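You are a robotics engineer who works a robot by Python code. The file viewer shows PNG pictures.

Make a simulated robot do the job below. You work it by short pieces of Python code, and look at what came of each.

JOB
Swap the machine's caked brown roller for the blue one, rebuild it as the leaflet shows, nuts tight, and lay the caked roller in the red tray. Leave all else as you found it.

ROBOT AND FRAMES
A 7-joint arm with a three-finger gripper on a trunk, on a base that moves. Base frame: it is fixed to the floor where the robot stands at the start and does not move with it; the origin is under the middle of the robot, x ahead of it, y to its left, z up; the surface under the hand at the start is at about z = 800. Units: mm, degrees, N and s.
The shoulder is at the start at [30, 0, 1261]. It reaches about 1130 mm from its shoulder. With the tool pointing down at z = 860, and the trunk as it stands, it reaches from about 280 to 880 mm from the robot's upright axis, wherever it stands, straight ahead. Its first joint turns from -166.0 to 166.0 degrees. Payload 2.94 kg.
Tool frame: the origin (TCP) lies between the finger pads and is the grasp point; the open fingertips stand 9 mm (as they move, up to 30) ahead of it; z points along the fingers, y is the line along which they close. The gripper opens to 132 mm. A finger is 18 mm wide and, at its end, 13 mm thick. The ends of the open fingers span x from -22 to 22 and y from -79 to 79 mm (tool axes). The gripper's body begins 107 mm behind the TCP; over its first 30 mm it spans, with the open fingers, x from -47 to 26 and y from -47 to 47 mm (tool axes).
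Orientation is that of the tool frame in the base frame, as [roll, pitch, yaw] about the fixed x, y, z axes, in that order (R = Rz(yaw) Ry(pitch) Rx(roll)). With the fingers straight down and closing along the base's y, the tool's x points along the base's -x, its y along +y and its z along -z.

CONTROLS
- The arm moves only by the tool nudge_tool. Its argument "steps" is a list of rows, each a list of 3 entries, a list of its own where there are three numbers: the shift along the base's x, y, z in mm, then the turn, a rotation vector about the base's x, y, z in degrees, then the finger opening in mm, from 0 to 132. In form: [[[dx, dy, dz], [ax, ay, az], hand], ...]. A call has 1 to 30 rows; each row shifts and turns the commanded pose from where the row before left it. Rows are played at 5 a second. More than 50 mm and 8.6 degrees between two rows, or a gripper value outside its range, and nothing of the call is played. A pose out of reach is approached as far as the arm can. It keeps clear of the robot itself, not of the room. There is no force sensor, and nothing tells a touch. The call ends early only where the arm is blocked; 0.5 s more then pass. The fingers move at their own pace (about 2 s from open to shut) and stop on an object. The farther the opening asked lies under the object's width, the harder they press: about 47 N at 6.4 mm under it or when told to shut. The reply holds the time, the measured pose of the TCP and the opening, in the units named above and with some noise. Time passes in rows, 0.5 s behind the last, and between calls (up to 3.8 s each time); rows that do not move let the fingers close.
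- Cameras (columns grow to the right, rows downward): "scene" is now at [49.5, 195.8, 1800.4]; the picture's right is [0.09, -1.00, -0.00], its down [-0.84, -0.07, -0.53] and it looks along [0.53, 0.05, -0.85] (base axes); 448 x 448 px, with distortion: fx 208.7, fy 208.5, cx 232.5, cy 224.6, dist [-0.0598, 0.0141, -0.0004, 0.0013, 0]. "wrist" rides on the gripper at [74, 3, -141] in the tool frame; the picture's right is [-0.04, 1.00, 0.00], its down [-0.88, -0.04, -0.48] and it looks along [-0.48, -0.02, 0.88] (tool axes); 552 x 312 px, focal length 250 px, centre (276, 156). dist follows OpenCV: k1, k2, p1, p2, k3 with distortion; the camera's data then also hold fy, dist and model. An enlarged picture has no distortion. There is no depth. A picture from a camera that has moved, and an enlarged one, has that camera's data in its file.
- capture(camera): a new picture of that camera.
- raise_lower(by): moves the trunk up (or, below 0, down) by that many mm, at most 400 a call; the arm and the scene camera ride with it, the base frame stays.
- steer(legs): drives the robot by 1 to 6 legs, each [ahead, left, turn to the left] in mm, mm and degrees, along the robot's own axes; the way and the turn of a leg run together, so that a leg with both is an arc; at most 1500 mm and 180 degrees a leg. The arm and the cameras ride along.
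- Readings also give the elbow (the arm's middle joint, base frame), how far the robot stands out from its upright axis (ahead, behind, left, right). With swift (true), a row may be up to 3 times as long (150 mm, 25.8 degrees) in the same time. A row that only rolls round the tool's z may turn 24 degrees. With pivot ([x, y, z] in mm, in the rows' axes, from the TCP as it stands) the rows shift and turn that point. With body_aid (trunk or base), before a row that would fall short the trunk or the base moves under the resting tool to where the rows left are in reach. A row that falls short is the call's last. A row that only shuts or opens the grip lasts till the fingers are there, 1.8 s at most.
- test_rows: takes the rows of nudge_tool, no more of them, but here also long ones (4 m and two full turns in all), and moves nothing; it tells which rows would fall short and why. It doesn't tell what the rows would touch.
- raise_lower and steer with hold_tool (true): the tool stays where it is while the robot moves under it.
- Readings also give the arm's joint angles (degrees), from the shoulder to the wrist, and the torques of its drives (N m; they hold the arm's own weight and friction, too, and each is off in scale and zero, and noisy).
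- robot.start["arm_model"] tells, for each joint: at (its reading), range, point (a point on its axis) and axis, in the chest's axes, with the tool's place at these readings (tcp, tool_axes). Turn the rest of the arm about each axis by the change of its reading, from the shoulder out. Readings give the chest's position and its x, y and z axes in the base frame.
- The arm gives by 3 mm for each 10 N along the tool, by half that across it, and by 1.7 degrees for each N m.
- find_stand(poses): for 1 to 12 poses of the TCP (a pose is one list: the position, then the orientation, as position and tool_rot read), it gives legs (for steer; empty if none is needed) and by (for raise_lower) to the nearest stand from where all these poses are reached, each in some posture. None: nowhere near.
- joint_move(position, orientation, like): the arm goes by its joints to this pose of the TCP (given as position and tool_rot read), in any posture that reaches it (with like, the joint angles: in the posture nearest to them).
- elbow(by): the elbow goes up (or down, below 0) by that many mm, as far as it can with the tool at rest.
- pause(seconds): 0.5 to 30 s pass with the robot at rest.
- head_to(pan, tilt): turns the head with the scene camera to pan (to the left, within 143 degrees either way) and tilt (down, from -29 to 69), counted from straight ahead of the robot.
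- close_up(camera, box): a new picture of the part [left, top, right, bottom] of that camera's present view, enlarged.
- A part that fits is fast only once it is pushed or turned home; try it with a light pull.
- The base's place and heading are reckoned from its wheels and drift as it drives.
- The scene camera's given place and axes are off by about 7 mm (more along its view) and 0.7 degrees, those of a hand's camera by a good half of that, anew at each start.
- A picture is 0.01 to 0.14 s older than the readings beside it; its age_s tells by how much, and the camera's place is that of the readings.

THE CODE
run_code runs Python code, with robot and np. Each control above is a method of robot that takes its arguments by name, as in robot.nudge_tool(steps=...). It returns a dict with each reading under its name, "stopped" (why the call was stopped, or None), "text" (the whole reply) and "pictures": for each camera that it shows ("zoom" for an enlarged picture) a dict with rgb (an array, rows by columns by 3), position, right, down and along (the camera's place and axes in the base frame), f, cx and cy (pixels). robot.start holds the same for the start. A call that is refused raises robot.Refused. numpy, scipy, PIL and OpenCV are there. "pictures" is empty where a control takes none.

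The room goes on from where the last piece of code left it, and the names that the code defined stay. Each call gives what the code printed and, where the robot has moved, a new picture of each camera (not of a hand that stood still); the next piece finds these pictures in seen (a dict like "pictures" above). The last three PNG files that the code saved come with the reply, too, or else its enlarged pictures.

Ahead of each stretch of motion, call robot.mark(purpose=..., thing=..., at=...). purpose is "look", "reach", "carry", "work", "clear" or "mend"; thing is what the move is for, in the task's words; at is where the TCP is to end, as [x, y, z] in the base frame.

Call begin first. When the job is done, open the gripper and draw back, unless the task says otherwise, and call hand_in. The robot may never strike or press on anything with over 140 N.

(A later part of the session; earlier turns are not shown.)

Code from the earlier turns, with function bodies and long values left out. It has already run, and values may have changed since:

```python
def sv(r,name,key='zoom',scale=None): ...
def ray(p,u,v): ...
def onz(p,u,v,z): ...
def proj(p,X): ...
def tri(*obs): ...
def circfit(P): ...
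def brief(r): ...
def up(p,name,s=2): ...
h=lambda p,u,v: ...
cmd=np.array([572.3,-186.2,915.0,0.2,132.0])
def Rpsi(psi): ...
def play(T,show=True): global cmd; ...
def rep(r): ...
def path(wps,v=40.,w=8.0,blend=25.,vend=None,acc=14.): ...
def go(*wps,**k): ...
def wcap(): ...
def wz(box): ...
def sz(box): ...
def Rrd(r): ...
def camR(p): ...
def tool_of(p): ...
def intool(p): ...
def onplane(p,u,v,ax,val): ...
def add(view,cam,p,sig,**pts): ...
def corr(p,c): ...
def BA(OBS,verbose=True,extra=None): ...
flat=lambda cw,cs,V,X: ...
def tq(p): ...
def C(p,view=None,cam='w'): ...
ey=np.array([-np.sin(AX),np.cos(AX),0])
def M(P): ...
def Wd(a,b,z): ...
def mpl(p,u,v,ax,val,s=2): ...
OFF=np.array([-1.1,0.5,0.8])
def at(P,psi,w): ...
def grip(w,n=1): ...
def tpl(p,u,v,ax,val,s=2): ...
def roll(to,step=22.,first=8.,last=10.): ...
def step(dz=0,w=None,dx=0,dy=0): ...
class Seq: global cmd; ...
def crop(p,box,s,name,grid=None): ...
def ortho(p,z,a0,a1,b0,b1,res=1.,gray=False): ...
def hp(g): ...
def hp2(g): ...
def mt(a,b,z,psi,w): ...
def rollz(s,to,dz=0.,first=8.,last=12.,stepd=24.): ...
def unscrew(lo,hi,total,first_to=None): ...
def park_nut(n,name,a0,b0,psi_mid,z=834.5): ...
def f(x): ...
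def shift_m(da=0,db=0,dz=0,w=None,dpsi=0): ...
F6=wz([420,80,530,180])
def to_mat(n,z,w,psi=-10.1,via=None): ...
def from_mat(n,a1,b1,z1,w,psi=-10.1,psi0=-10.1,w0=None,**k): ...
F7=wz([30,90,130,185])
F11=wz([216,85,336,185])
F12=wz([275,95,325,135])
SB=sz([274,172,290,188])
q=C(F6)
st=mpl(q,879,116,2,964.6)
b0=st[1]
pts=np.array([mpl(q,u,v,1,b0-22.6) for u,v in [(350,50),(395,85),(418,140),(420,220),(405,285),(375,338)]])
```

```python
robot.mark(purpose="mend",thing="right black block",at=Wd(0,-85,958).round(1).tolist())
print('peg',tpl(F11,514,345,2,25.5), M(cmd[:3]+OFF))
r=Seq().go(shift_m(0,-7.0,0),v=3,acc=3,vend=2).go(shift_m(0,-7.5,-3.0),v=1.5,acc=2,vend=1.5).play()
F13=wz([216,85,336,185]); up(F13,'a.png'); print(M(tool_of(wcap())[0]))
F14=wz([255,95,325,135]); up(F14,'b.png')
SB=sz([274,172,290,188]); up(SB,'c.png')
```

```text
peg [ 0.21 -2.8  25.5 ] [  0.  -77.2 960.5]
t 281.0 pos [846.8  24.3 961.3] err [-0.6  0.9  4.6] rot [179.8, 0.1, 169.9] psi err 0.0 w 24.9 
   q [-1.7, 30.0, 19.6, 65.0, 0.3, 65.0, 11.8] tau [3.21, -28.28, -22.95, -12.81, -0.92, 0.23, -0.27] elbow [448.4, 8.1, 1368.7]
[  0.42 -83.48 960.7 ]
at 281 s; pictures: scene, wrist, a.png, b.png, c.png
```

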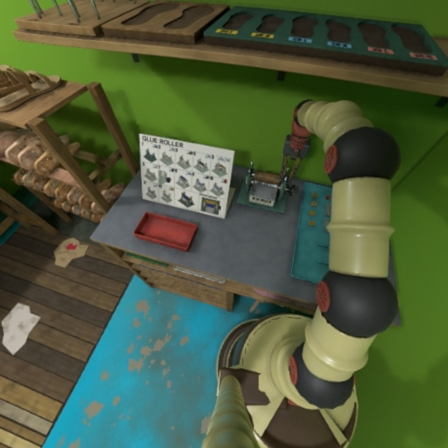

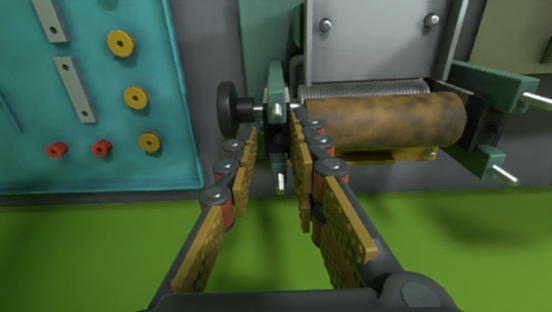

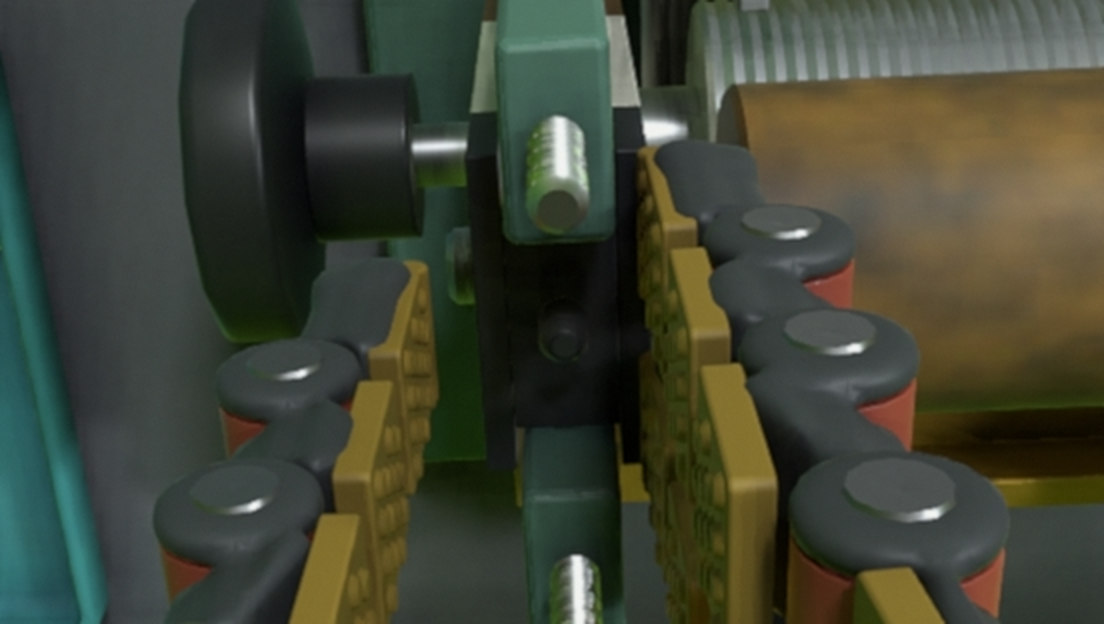

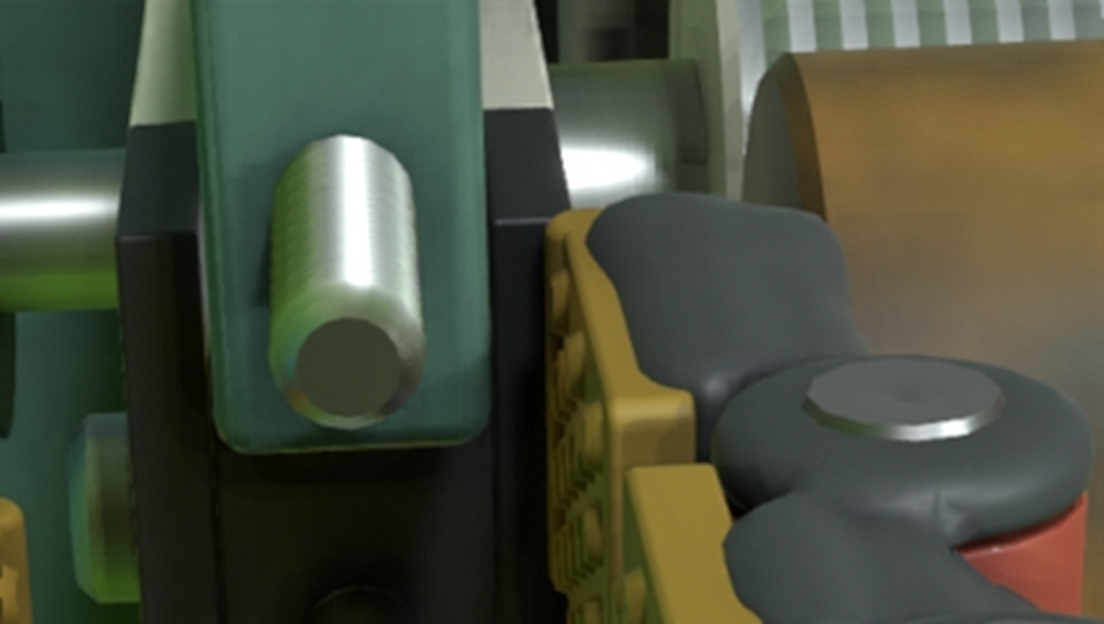

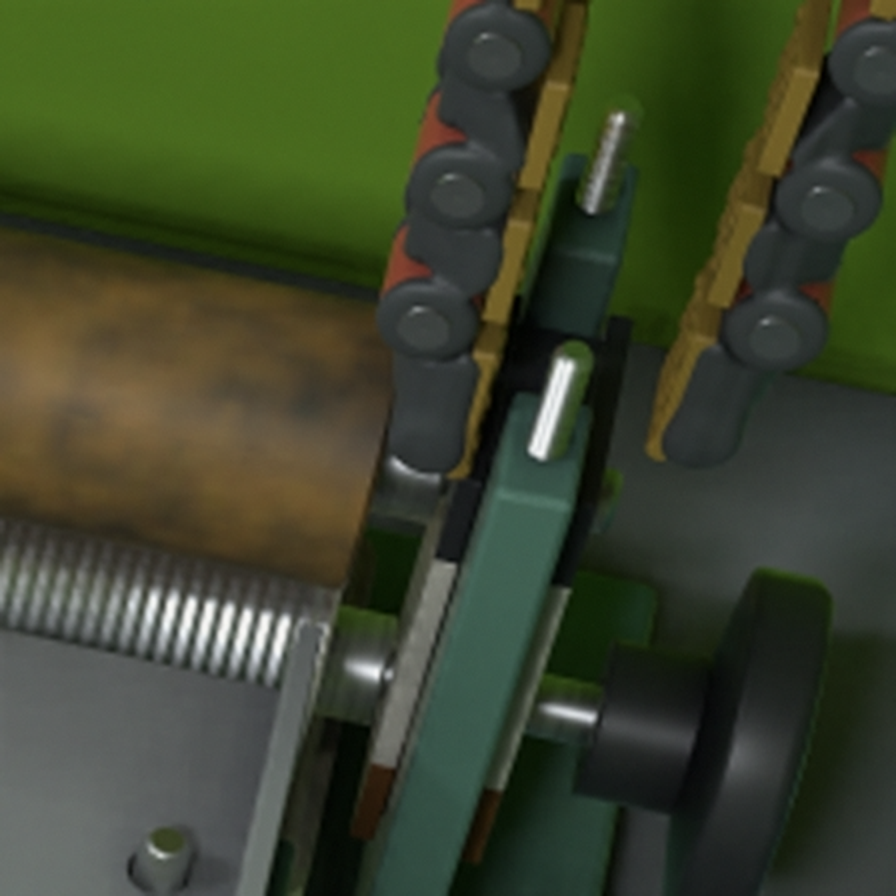

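```python
r=Seq().go(shift_m(0,-2.2,1.5),v=1.5,acc=2,vend=1.5).play()
F15=wz([216,85,336,185]); up(F15,'a.png'); print(M(tool_of(wcap())[0]))
F16=wz([255,95,325,135]); up(F16,'b.png')
SB=sz([274,172,290,188]); up(SB,'c.png')
```

```text
t 281.5 pos [847.8  24.  961.5] err [0.8 2.7 3.3] rot [179.8, 0.0, 169.9] psi err 0.0 w 25.2 
   q [-1.5, 30.0, 19.6, 65.0, 0.4, 65.1, 11.6] tau [3.96, -30.6, -24.26, -13.7, -1.18, 0.09, -0.24] elbow [448.4, 8.1, 1368.7]
[ -0.7  -85.53 960.66]
at 282 s; pictures: scene, wrist, a.png, b.png, c.png
```

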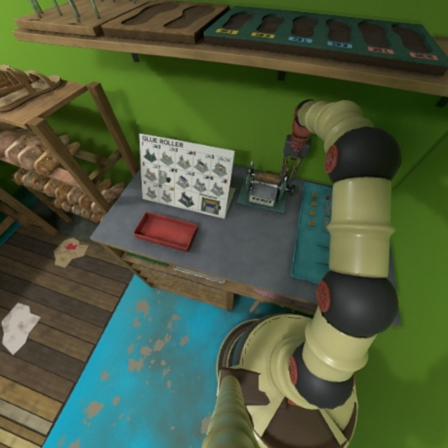

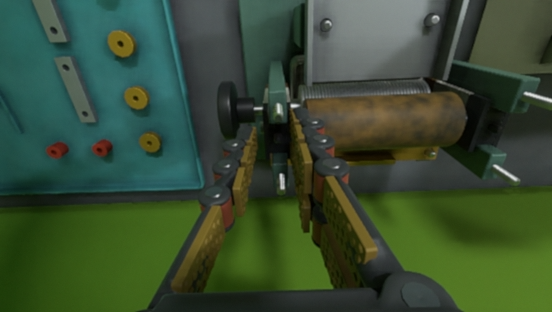

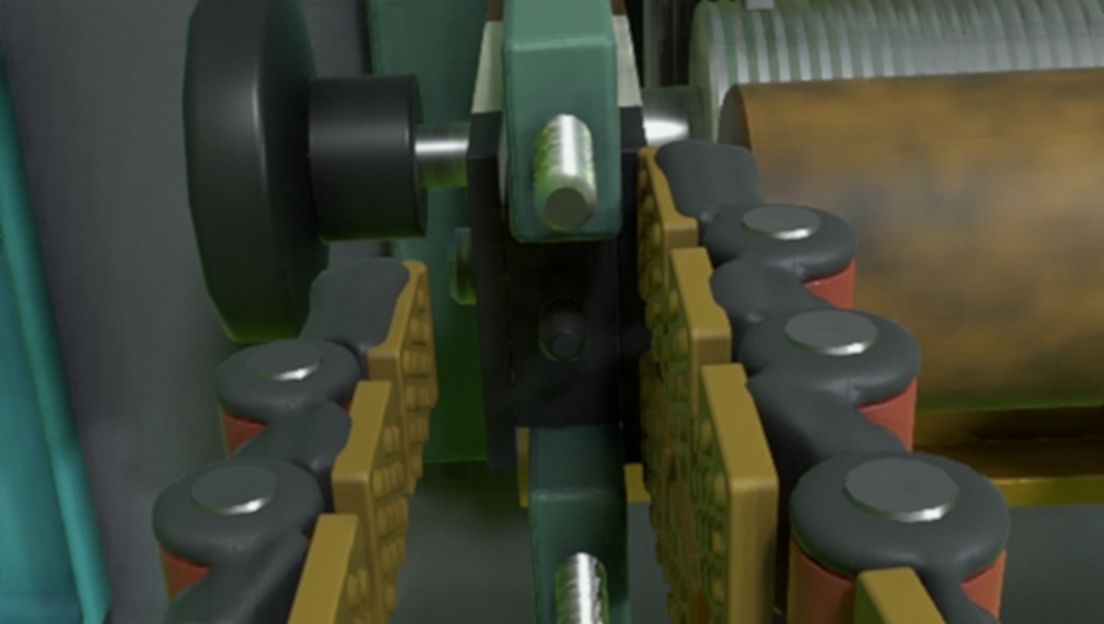

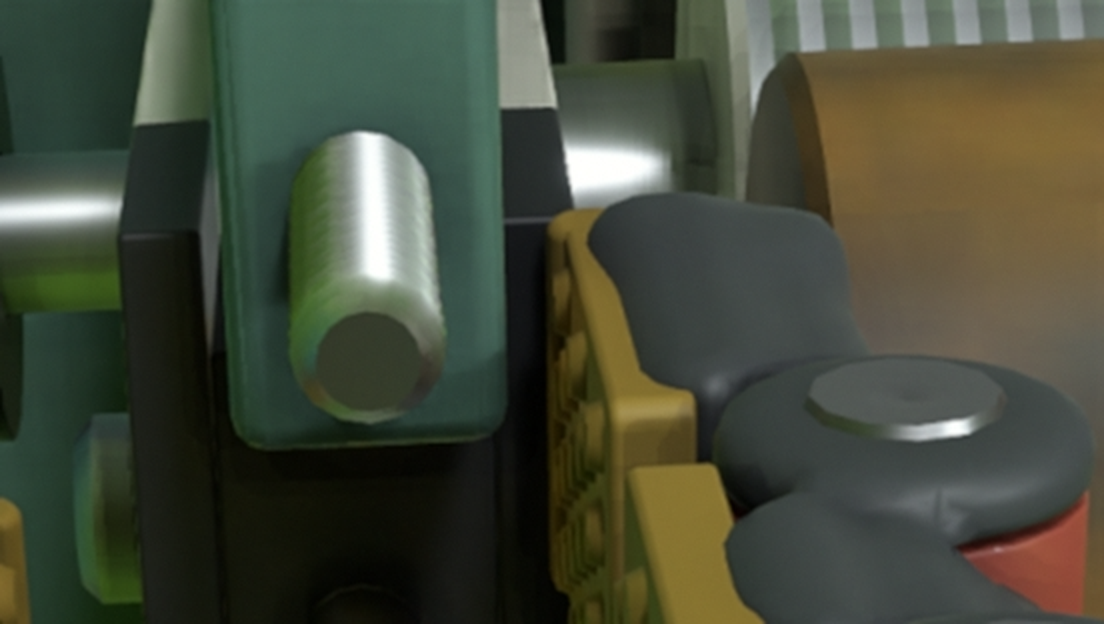

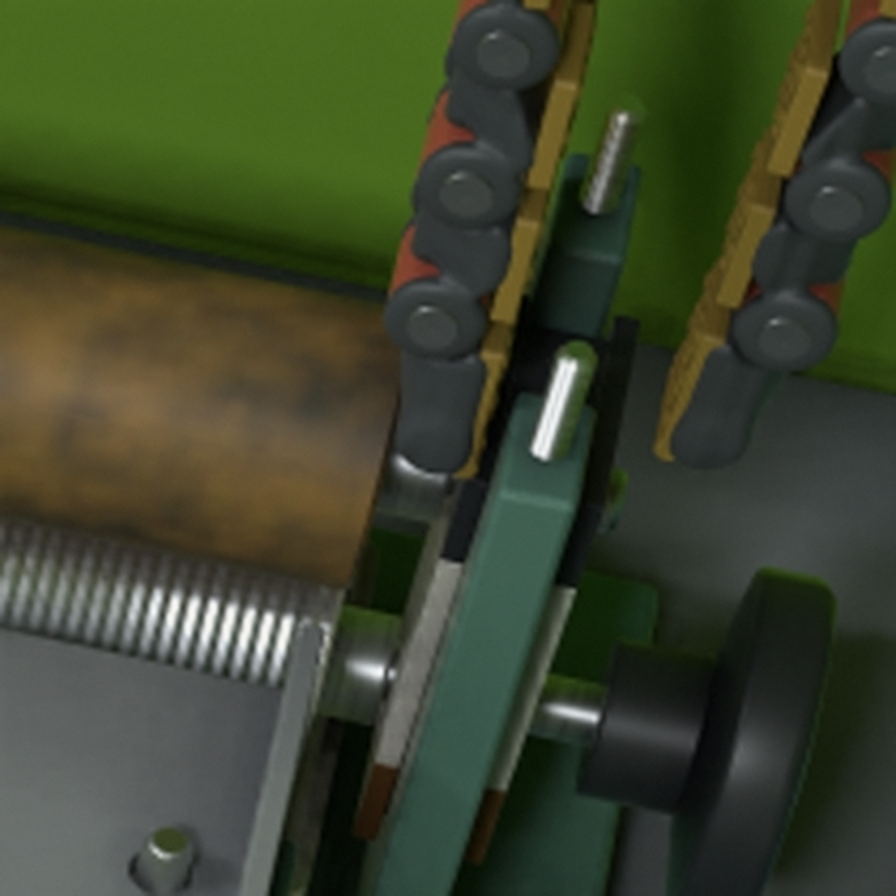

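```python
TIP=32.3
robot.mark(purpose="reach",thing="caked roller",at=Wd(0,0,936).round(1).tolist())
r=go(mt(0,-84,1008,-10.1,25),mt(0,-30,1008,-70,58),mt(0,0,990,-100.1,60),mt(0,0,936,-100.1,60),blend=[8,25,20],vend=3,acc=9)
J1=wz([176,70,376,230]); up(J1,'a.png'); Jw=wcap(); print(M(tool_of(Jw)[0]))
SB=sz([235,150,305,220]); up(SB,'b.png')
```

```text
t 285.4 pos [862.1 106.8 937. ] err [-0.2 -0.   1.8] rot [179.9, 0.0, 79.9] psi err 0.0 w 59.2 
   q [-8.2, 34.1, 19.1, 61.7, 0.0, 64.6, 108.4] tau [0.48, -35.36, -27.25, -15.17, -0.15, 0.11, -0.2] elbow [463.6, 47.7, 1346.8]
[  0.91  -0.22 937.15]
at 285 s; pictures: scene, wrist, a.png, b.png
```

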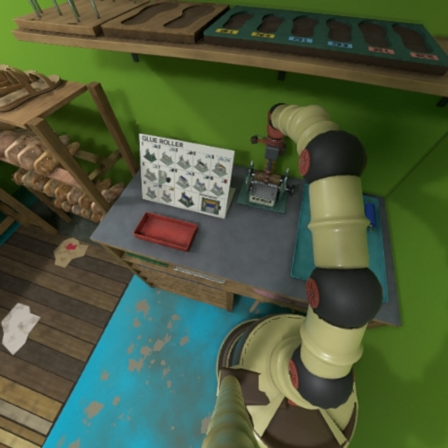

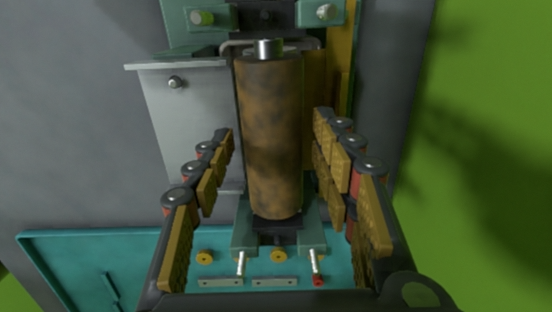

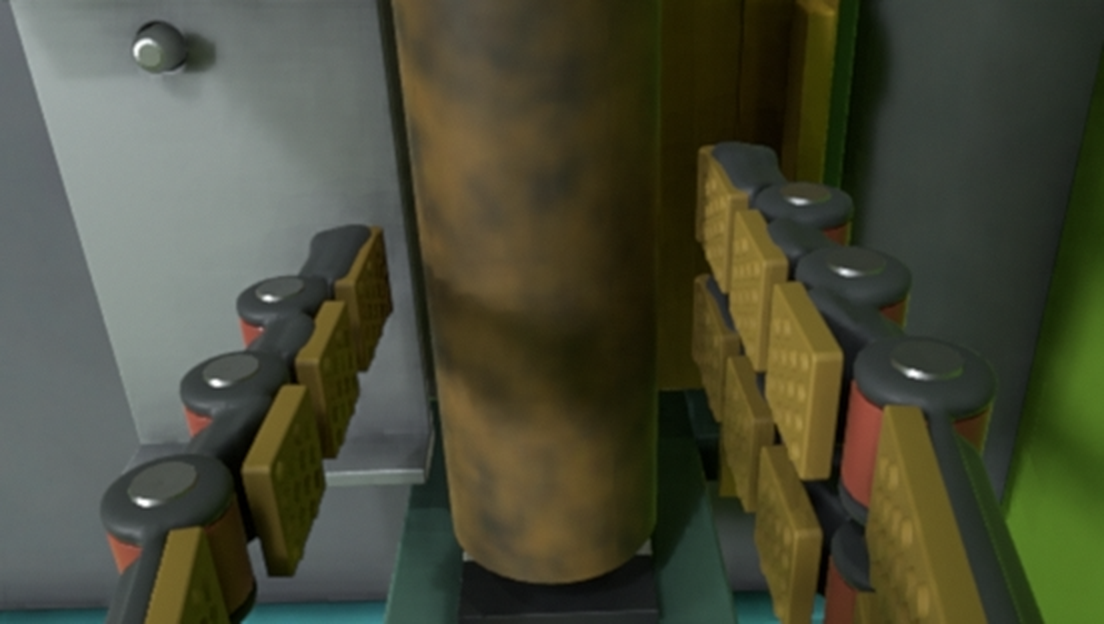

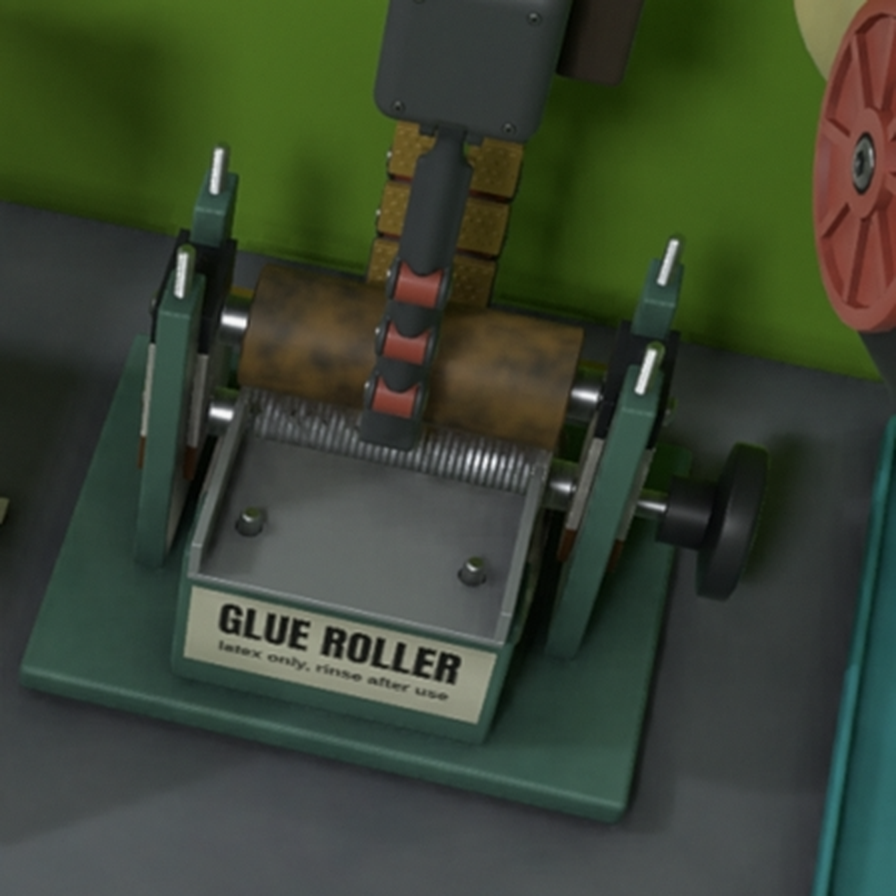

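```python
J2=wz([215,0,325,70]); up(J2,'a.png')
print('roller sides',tpl(J1,425,280,2,26),tpl(J1,657,280,2,26))
robot.mark(purpose="work",thing="caked roller",at=Wd(0,3,936).round(1).tolist())
r=Seq().grip(37).play()
ROL=cmd.copy(); J3=wz([176,70,376,230]); J3w=wcap()
r=Seq().go(shift_m(0,4.8,0),v=2,acc=2,vend=1.5).play()
J4=wz([215,0,325,70]); up(J4,'b.png'); print(M(tool_of(wcap())[0]))
SB=sz([235,150,305,220]); up(SB,'c.png')
```

```text
roller sides [ -0.29 -22.62  26.  ] [-2.37 21.67 26.  ]
t 287.0 pos [861.7 107.1 937.3] err [-0.6  0.3  2.1] rot [-179.9, 0.1, 79.9] psi err 0.0 w 43.9 
   q [-8.3, 34.2, 19.0, 61.7, 0.0, 64.8, 108.4] tau [1.16, -34.73, -27.94, -16.13, -0.32, 0.04, -0.21] elbow [467.9, 46.2, 1350.1]
t 287.7 pos [861.6 108.7 937.1] err [-1.5 -2.8  1.9] rot [-179.9, 0.1, 80.0] psi err 0.1 w 43.9 
   q [-8.5, 34.6, 18.9, 61.2, 0.0, 65.1, 108.6] tau [-4.04, -34.34, -28.3, -16.89, 1.12, -0.89, -0.12] elbow [465.6, 49.7, 1342.3]
[  1.3    1.49 937.29]
at 288 s; pictures: scene, wrist, a.png, b.png, c.png
```

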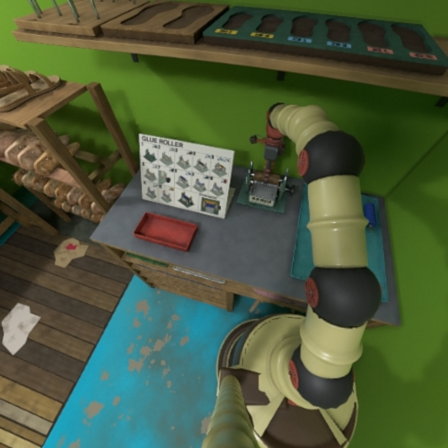

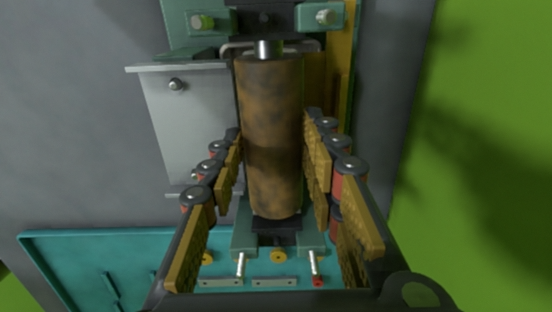

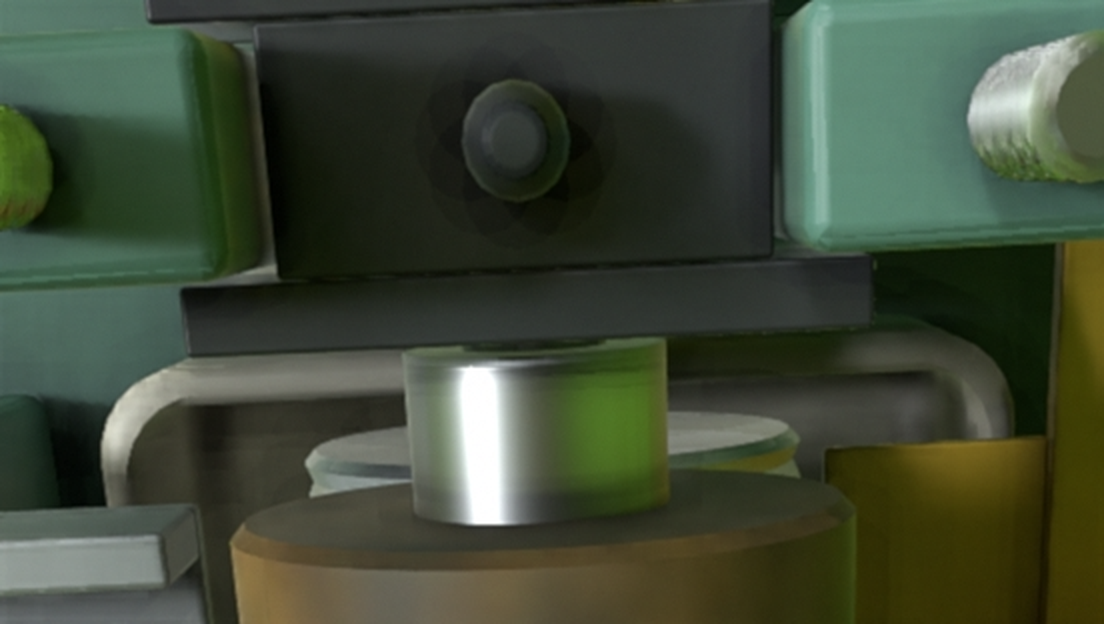

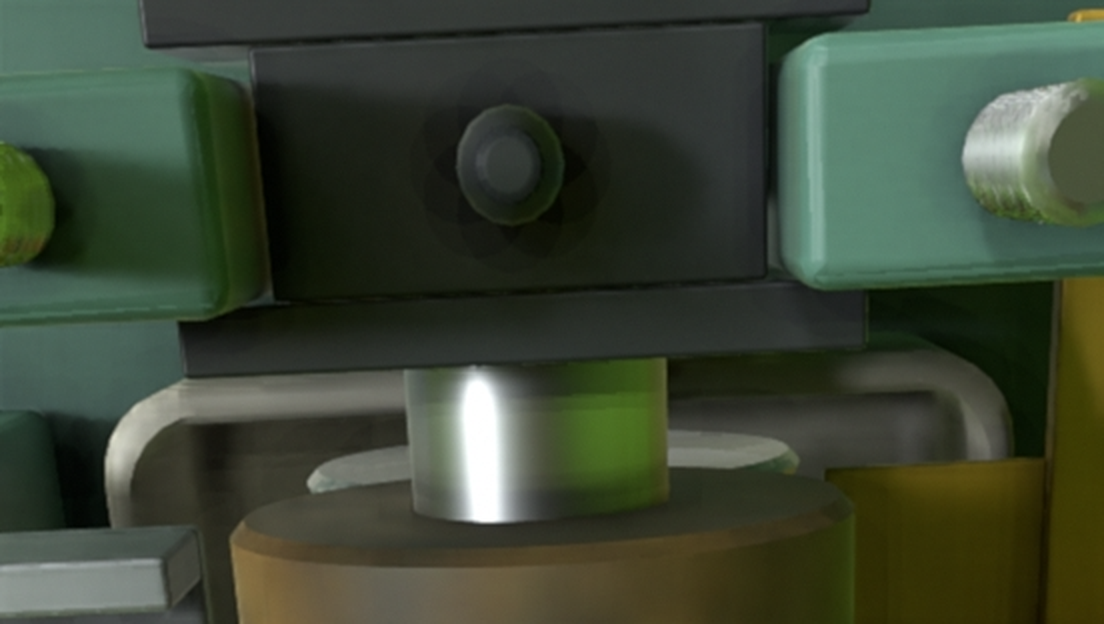

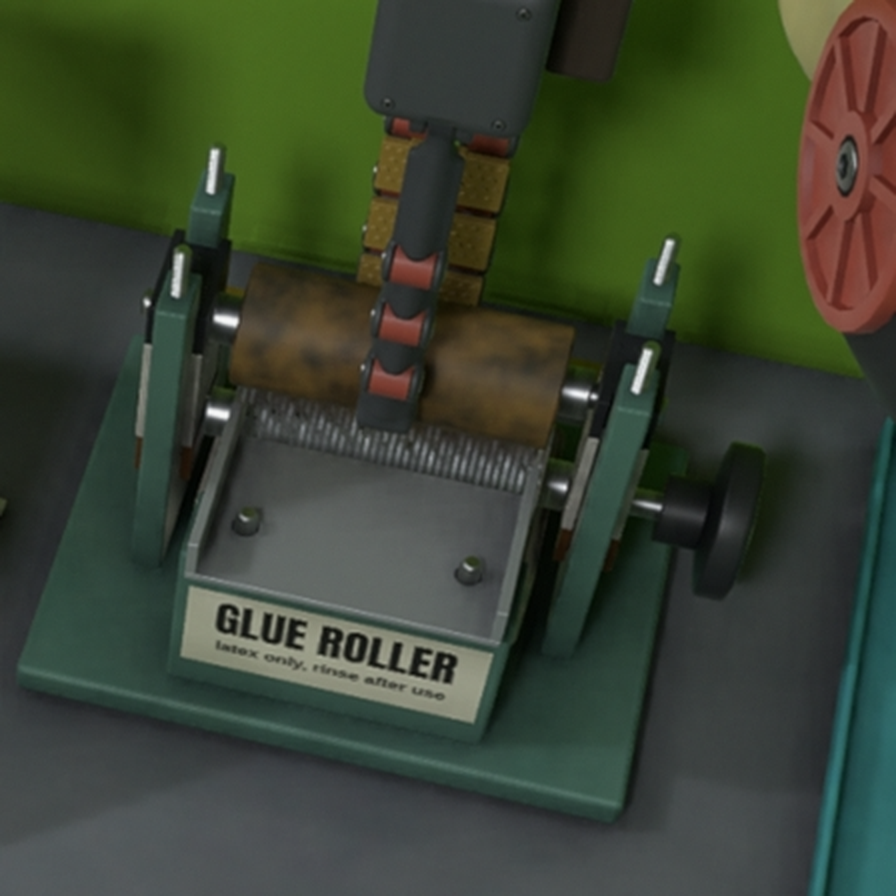

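```python
robot.mark(purpose="clear",thing="caked roller",at=Wd(0,0,1000).round(1).tolist())
Seq().go(shift_m(0,-2.2,0),v=3,acc=3,vend=3).grip(58).play(show=False)
robot.mark(purpose="reach",thing="right black block",at=Wd(0,-81.3,955).round(1).tolist())
r=go(mt(0,0,990,-100.1,58),mt(0,-30,1010,-45,35),mt(0,-81.6,1010,-10.1,24),mt(0,-81.6,968,-10.1,24),blend=[20,25,8],vend=3,acc=9)
F1=wz([216,85,336,185]); up(F1,'a.png'); Fw=wcap(); print(M(tool_of(Fw)[0]))
F17=wz([255,95,325,135]); up(F17,'b.png')
SB=sz([274,172,290,188]); up(SB,'c.png')
```

```text
t 292.6 pos [848.4  27.2 968.2] err [0.4 0.7 1. ] rot [-179.9, -0.4, 170.0] psi err 0.1 w 23.6 
   q [-2.0, 30.1, 19.1, 64.5, 0.0, 66.3, 12.2] tau [0.86, -32.95, -27.16, -15.45, -0.24, 0.18, -0.19] elbow [449.6, 10.1, 1372.0]
[  0.16 -80.18 968.08]
at 293 s; pictures: scene, wrist, a.png, b.png, c.png
```

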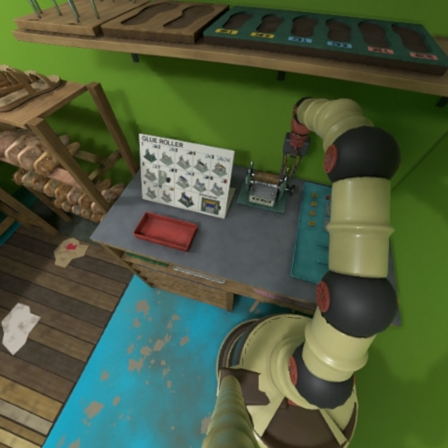

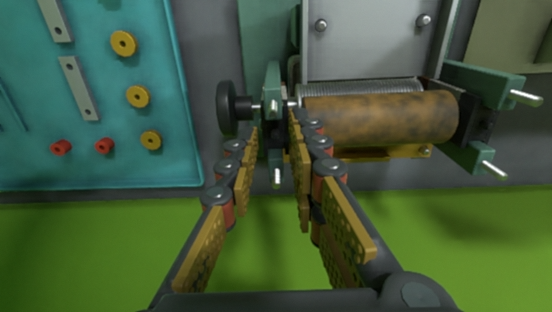

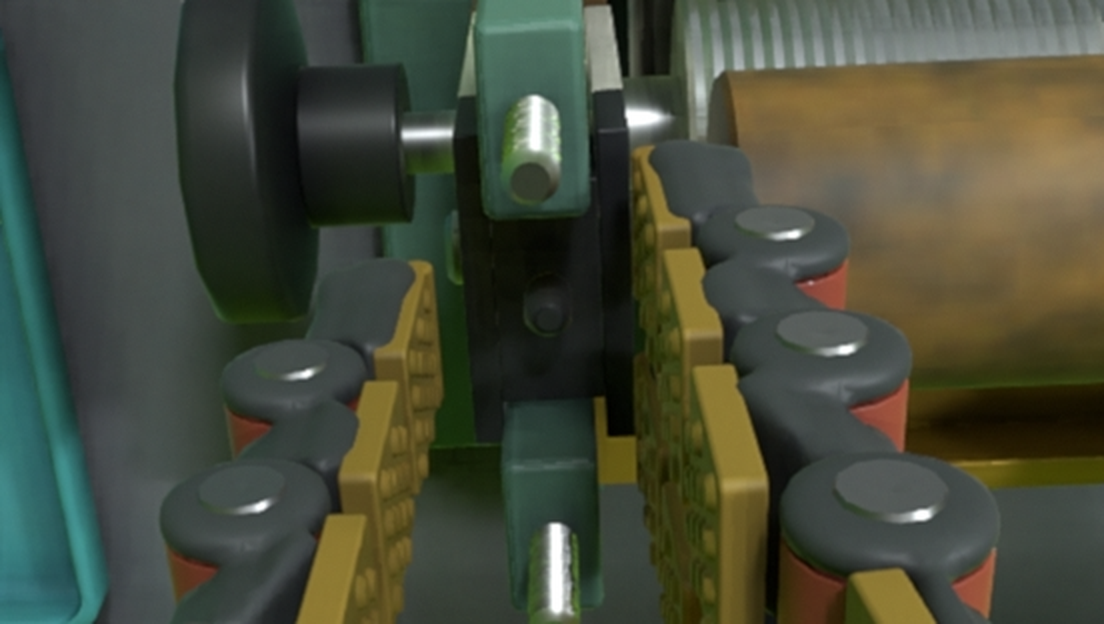

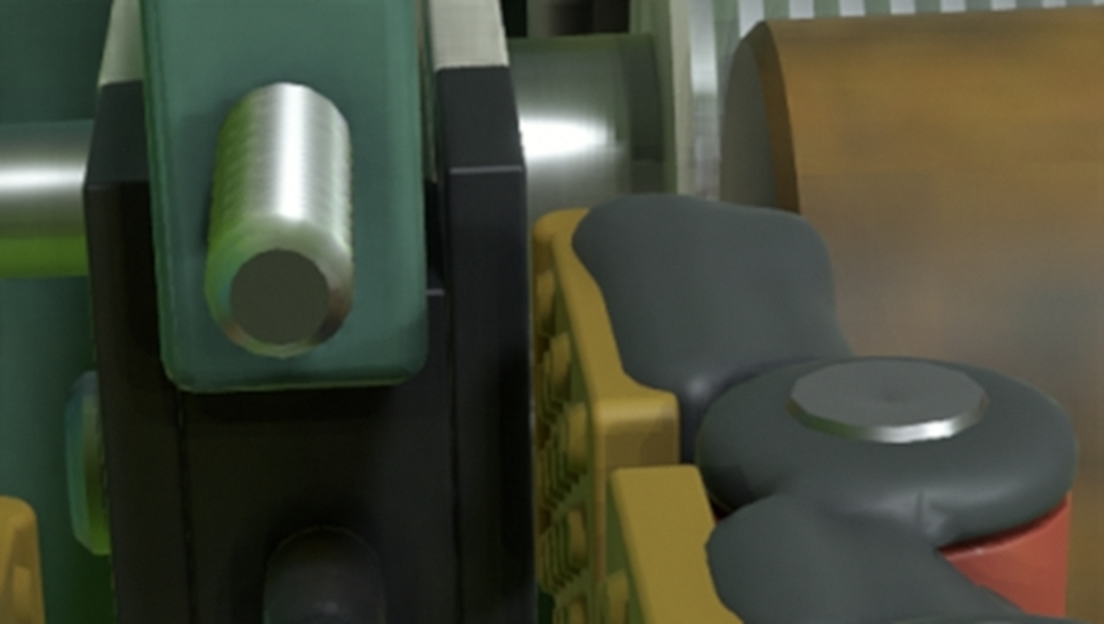

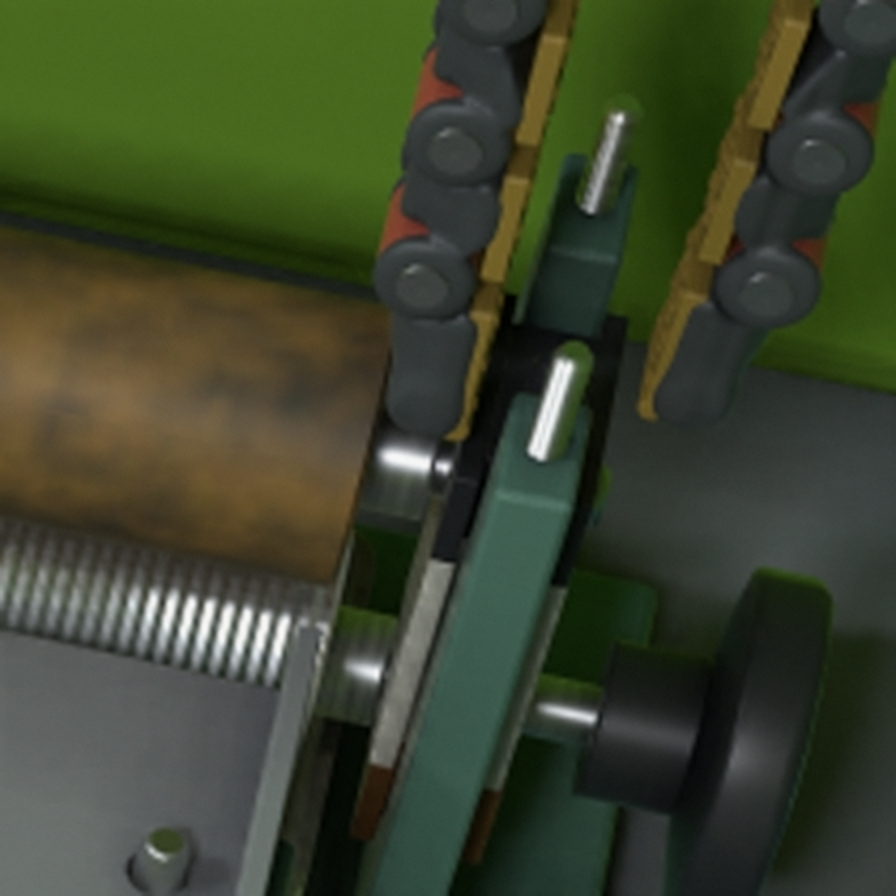

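```python
print('block',tpl(F17,524,167,2,38.8),tpl(F17,533,620,2,38.8),tpl(F17,86,187,2,38.8),'pad',tpl(F17,533,225,2,32),'roller',tpl(F17,798,208,2,41))
r=Seq().go(shift_m(0,0.3,-12.5),v=3.5,acc=3,vend=2).play()
F18=wz([216,85,336,185]); up(F18,'a.png'); print(M(tool_of(wcap())[0]))
SB=sz([274,172,290,188]); up(SB,'b.png')
```

```text
block [21.68 11.87 38.8 ] [-1.94 11.85 38.8 ] [21.65 -9.09 38.8 ] pad [21.05 11.94 32.  ] roller [18.32 25.23 41.  ]
t 293.8 pos [847.   27.2 961.1] err [-1.   0.4  6.4] rot [179.9, -0.2, 169.9] psi err 0.0 w 23.6 
   q [-2.0, 30.3, 19.5, 64.7, 0.2, 65.4, 12.1] tau [1.18, -27.68, -22.28, -12.36, -0.18, 0.2, -0.24] elbow [451.6, 12.1, 1365.0]
[  0.47 -80.33 961.22]
at 294 s; pictures: scene, wrist, a.png, b.png
```

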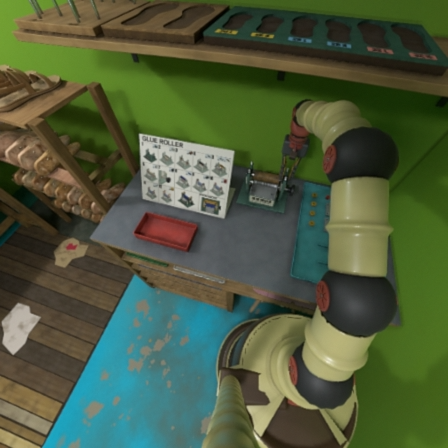

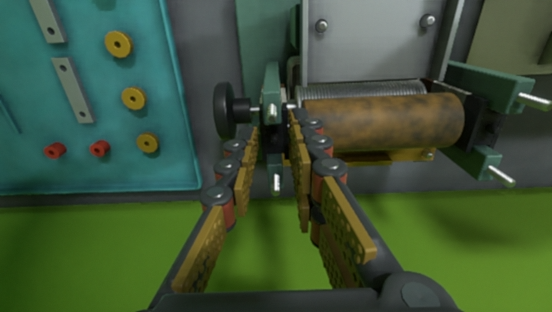

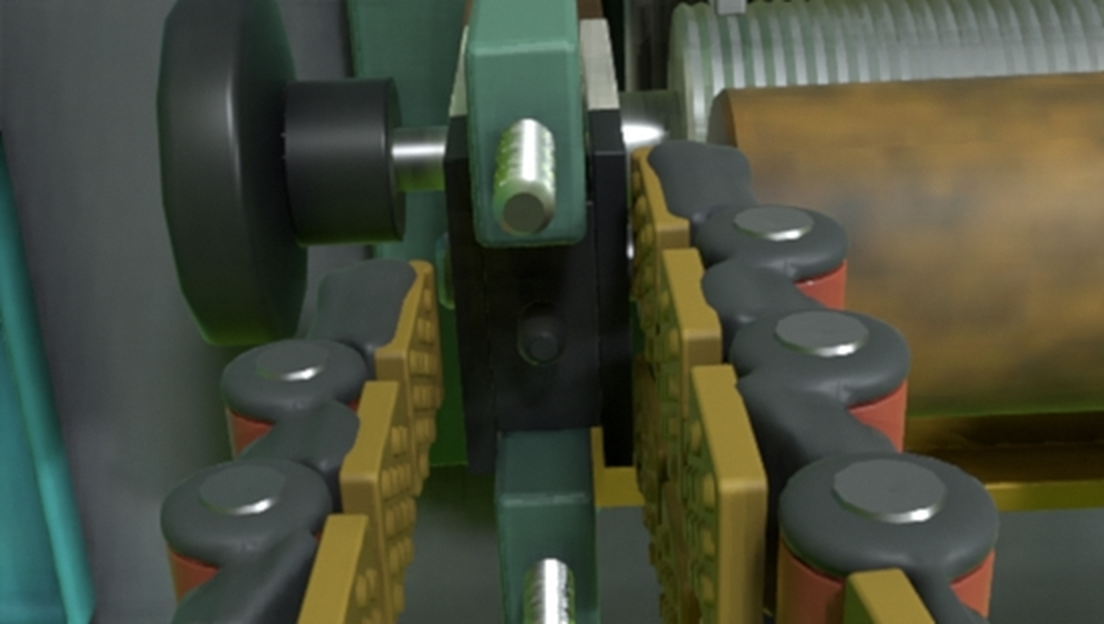

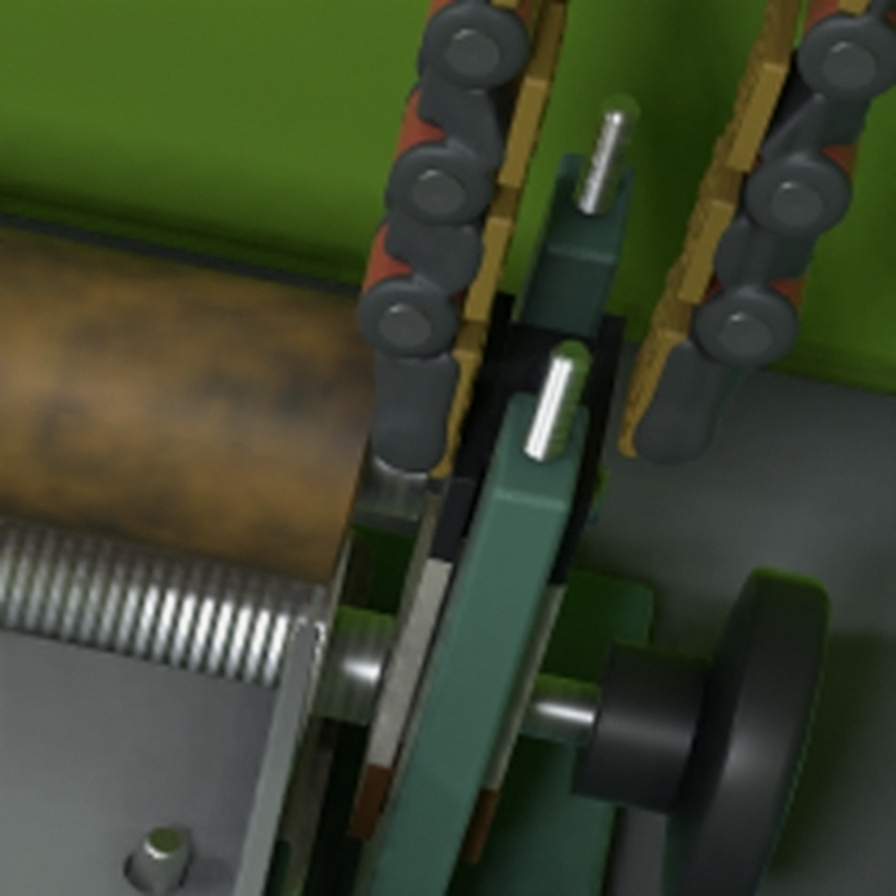

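```python
F19=wz([275,95,325,135]); up(F19,'a.png')
robot.mark(purpose="mend",thing="right black block",at=Wd(0,-81.3,963).round(1).tolist())
r=Seq().go(shift_m(0,0,6.5),v=4,acc=4,vend=3).play()
for nm,p,pts in [('J2',J2,dict(blk_in=(530,341,7.9),blk_core=(530,268,7.9),blk_core_out=(530,12,7.9),face=(540,551,5.2),chamfer=(540,568,4.2),collar0=(540,523,17.7),collar1=(540,362,17.7),collarL=(407,440,25.7),collarR=(668,430,25.7),peg=(517,141,1))),
                 ('J4',J4,dict(blk_in=(530,362,7.9),face=(540,548,5.2),chamfer=(540,565,4.2)))]:
    print(nm,{k:tpl(p,u,v,2,z)[:2].round(2).tolist() for k,(u,v,z) in pts.items()})
print('F17',tpl(F17,798,208,2,41),tpl(F17,779,208,2,42))
```

```text
t 294.8 pos [847.2  26.  963.2] err [-0.8 -0.8  2. ] rot [-179.9, -0.2, 169.9] psi err 0.0 w 23.6 
   q [-2.0, 30.0, 19.5, 64.9, 0.0, 65.6, 12.2] tau [0.45, -33.37, -27.27, -15.11, -0.27, 0.23, -0.2] elbow [447.7, 11.8, 1367.1]
J2 {'blk_in': [69.78, 0.06], 'blk_core': [73.76, 0.29], 'blk_core_out': [86.88, 1.08], 'face': [58.01, 0.04], 'chamfer': [57.16, 0.01], 'collar0': [58.01, -0.21], 'collar1': [67.9, 0.37], 'collarL': [62.8, -9.37], 'collarR': [62.64, 8.83], 'peg': [80.4, 0.13]}
J4 {'blk_in': [68.61, -0.01], 'face': [58.19, 0.05], 'chamfer': [57.33, 0.02]}
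F17 [18.32 25.23 41.  ] [18.03 24.42 42.  ]
at 295 s; pictures: scene, wrist, a.png
```

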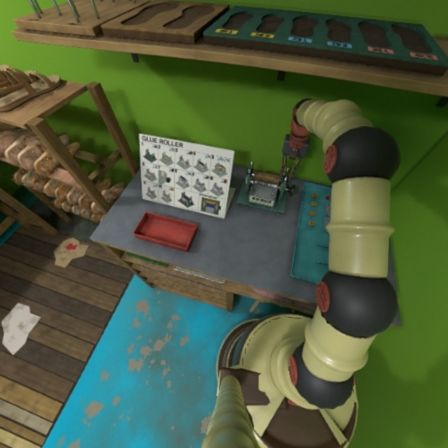

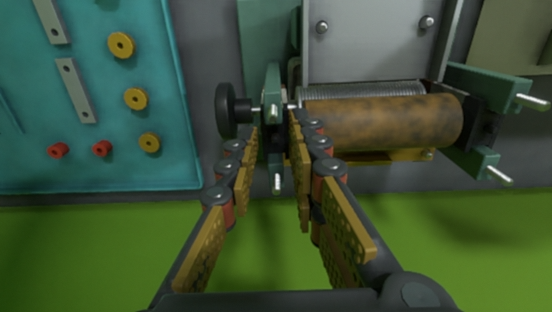

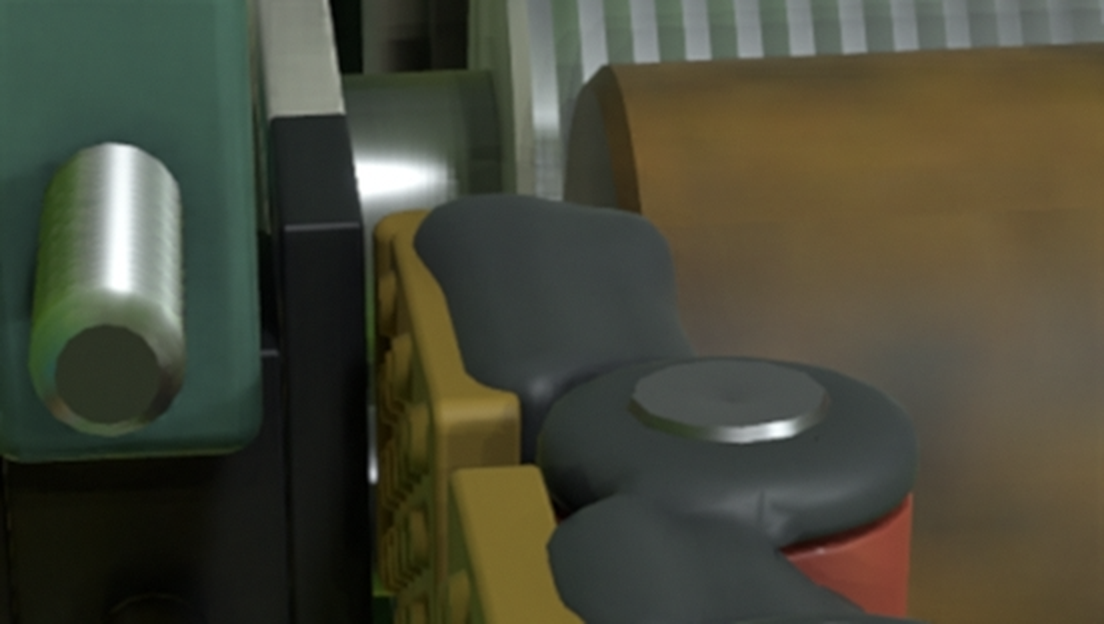

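```python
F20=wz([255,95,325,135]); up(F20,'a.png')
r=Seq().go(shift_m(0,-2.5,0),v=2,acc=2,vend=1.5).play()
F21=wz([255,95,325,135]); up(F21,'b.png')
r=Seq().go(shift_m(0,0,-4.8),v=2,acc=2,vend=1.5).play()
F22=wz([255,95,325,135]); up(F22,'c.png'); print(M(tool_of(wcap())[0]))
```

```text
t 295.5 pos [846.1  24.4 962.9] err [-1.5  0.1  1.7] rot [-179.9, -0.2, 169.9] psi err 0.0 w 23.6 
   q [-1.8, 29.9, 19.5, 65.1, 0.0, 65.5, 12.1] tau [0.88, -33.63, -27.09, -15.17, -0.16, 0.23, -0.2] elbow [449.4, 14.3, 1368.8]
t 296.5 pos [847.9  25.  961.1] err [0.3 0.7 4.7] rot [-180.0, -0.1, 169.9] psi err 0.0 w 23.6 
   q [-1.8, 30.2, 19.5, 64.9, 0.1, 65.4, 12.1] tau [1.24, -29.05, -24.76, -14.27, -0.12, -0.1, -0.26] elbow [449.1, 8.9, 1367.7]
[ -0.3  -81.48 960.9 ]
at 296 s; pictures: scene, wrist, a.png, b.png, c.png
```

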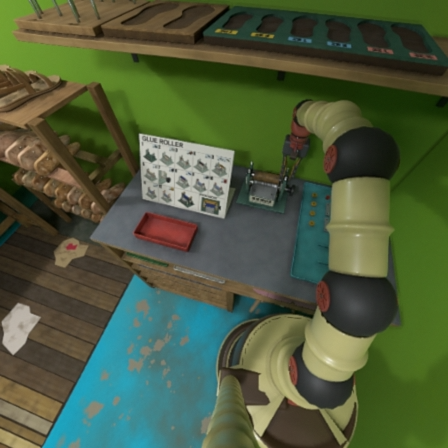

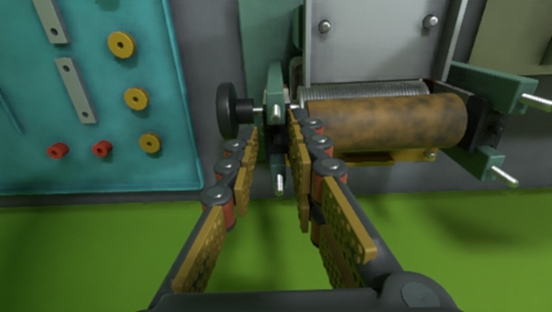

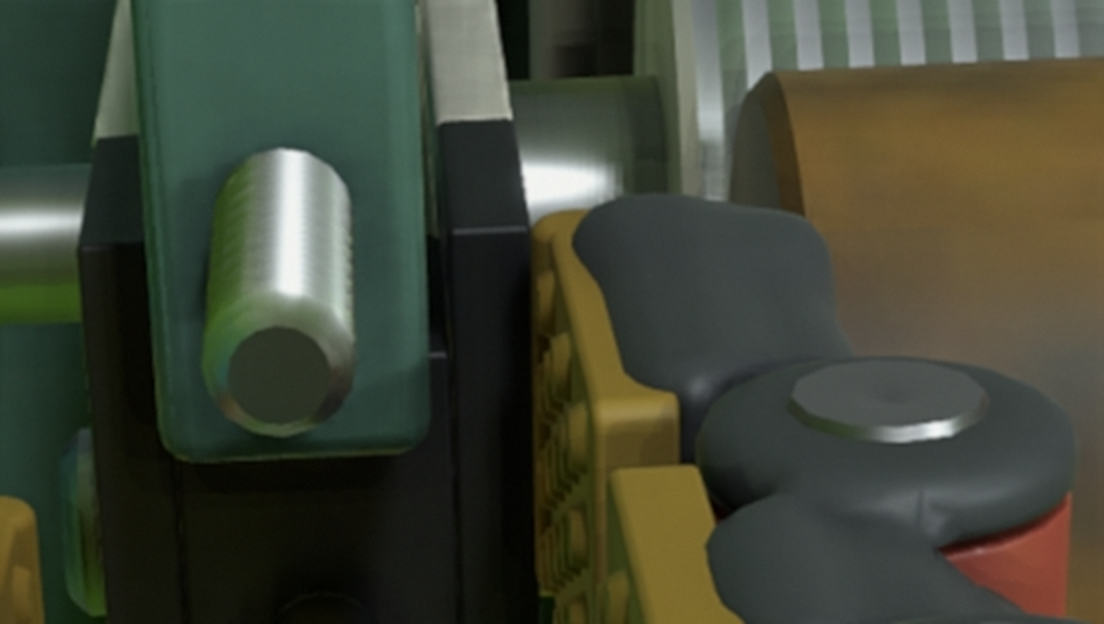

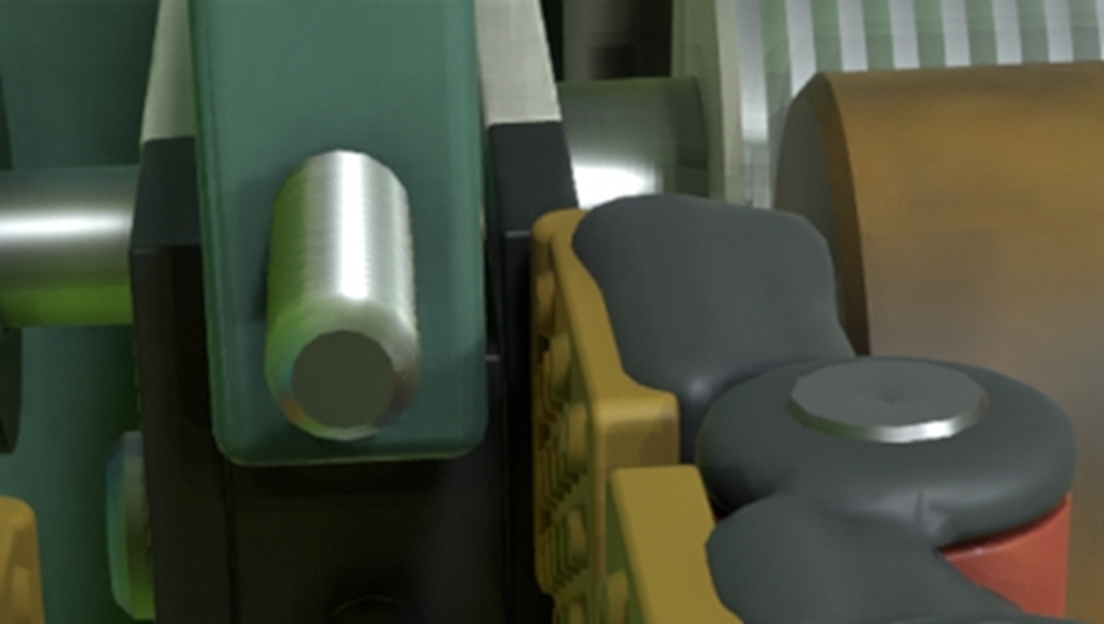

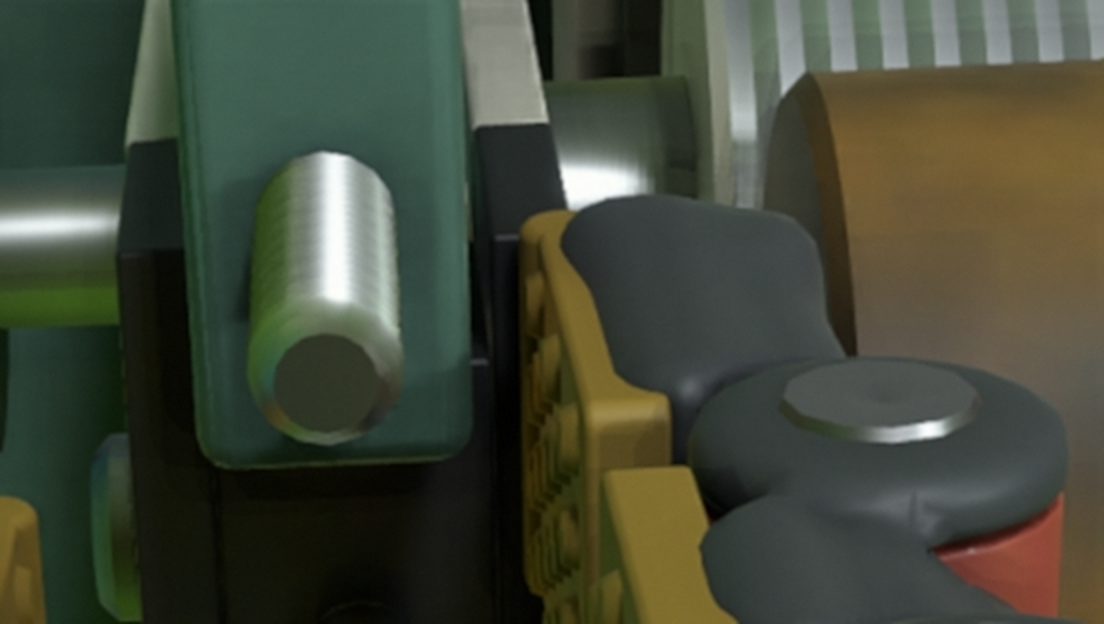

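```python
r=Seq().step(dz=1.8).go(shift_m(0,-2.4,1.8),v=1.2,acc=2,vend=1.2).play()
F23=wz([255,95,325,135]); up(F23,'a.png'); print(M(tool_of(wcap())[0]))
SB=sz([274,172,290,188]); up(SB,'b.png')
```

```text
t 297.4 pos [848.   23.4 962.1] err [0.8 1.4 3.9] rot [-180.0, -0.2, 169.9] psi err 0.0 w 23.6 
   q [-1.7, 30.3, 19.5, 64.8, 0.2, 65.5, 11.9] tau [2.29, -30.06, -25.31, -14.7, -0.43, -0.19, -0.27] elbow [449.1, 8.9, 1367.7]
[  0.03 -82.8  961.48]
at 297 s; pictures: scene, wrist, a.png, b.png
```

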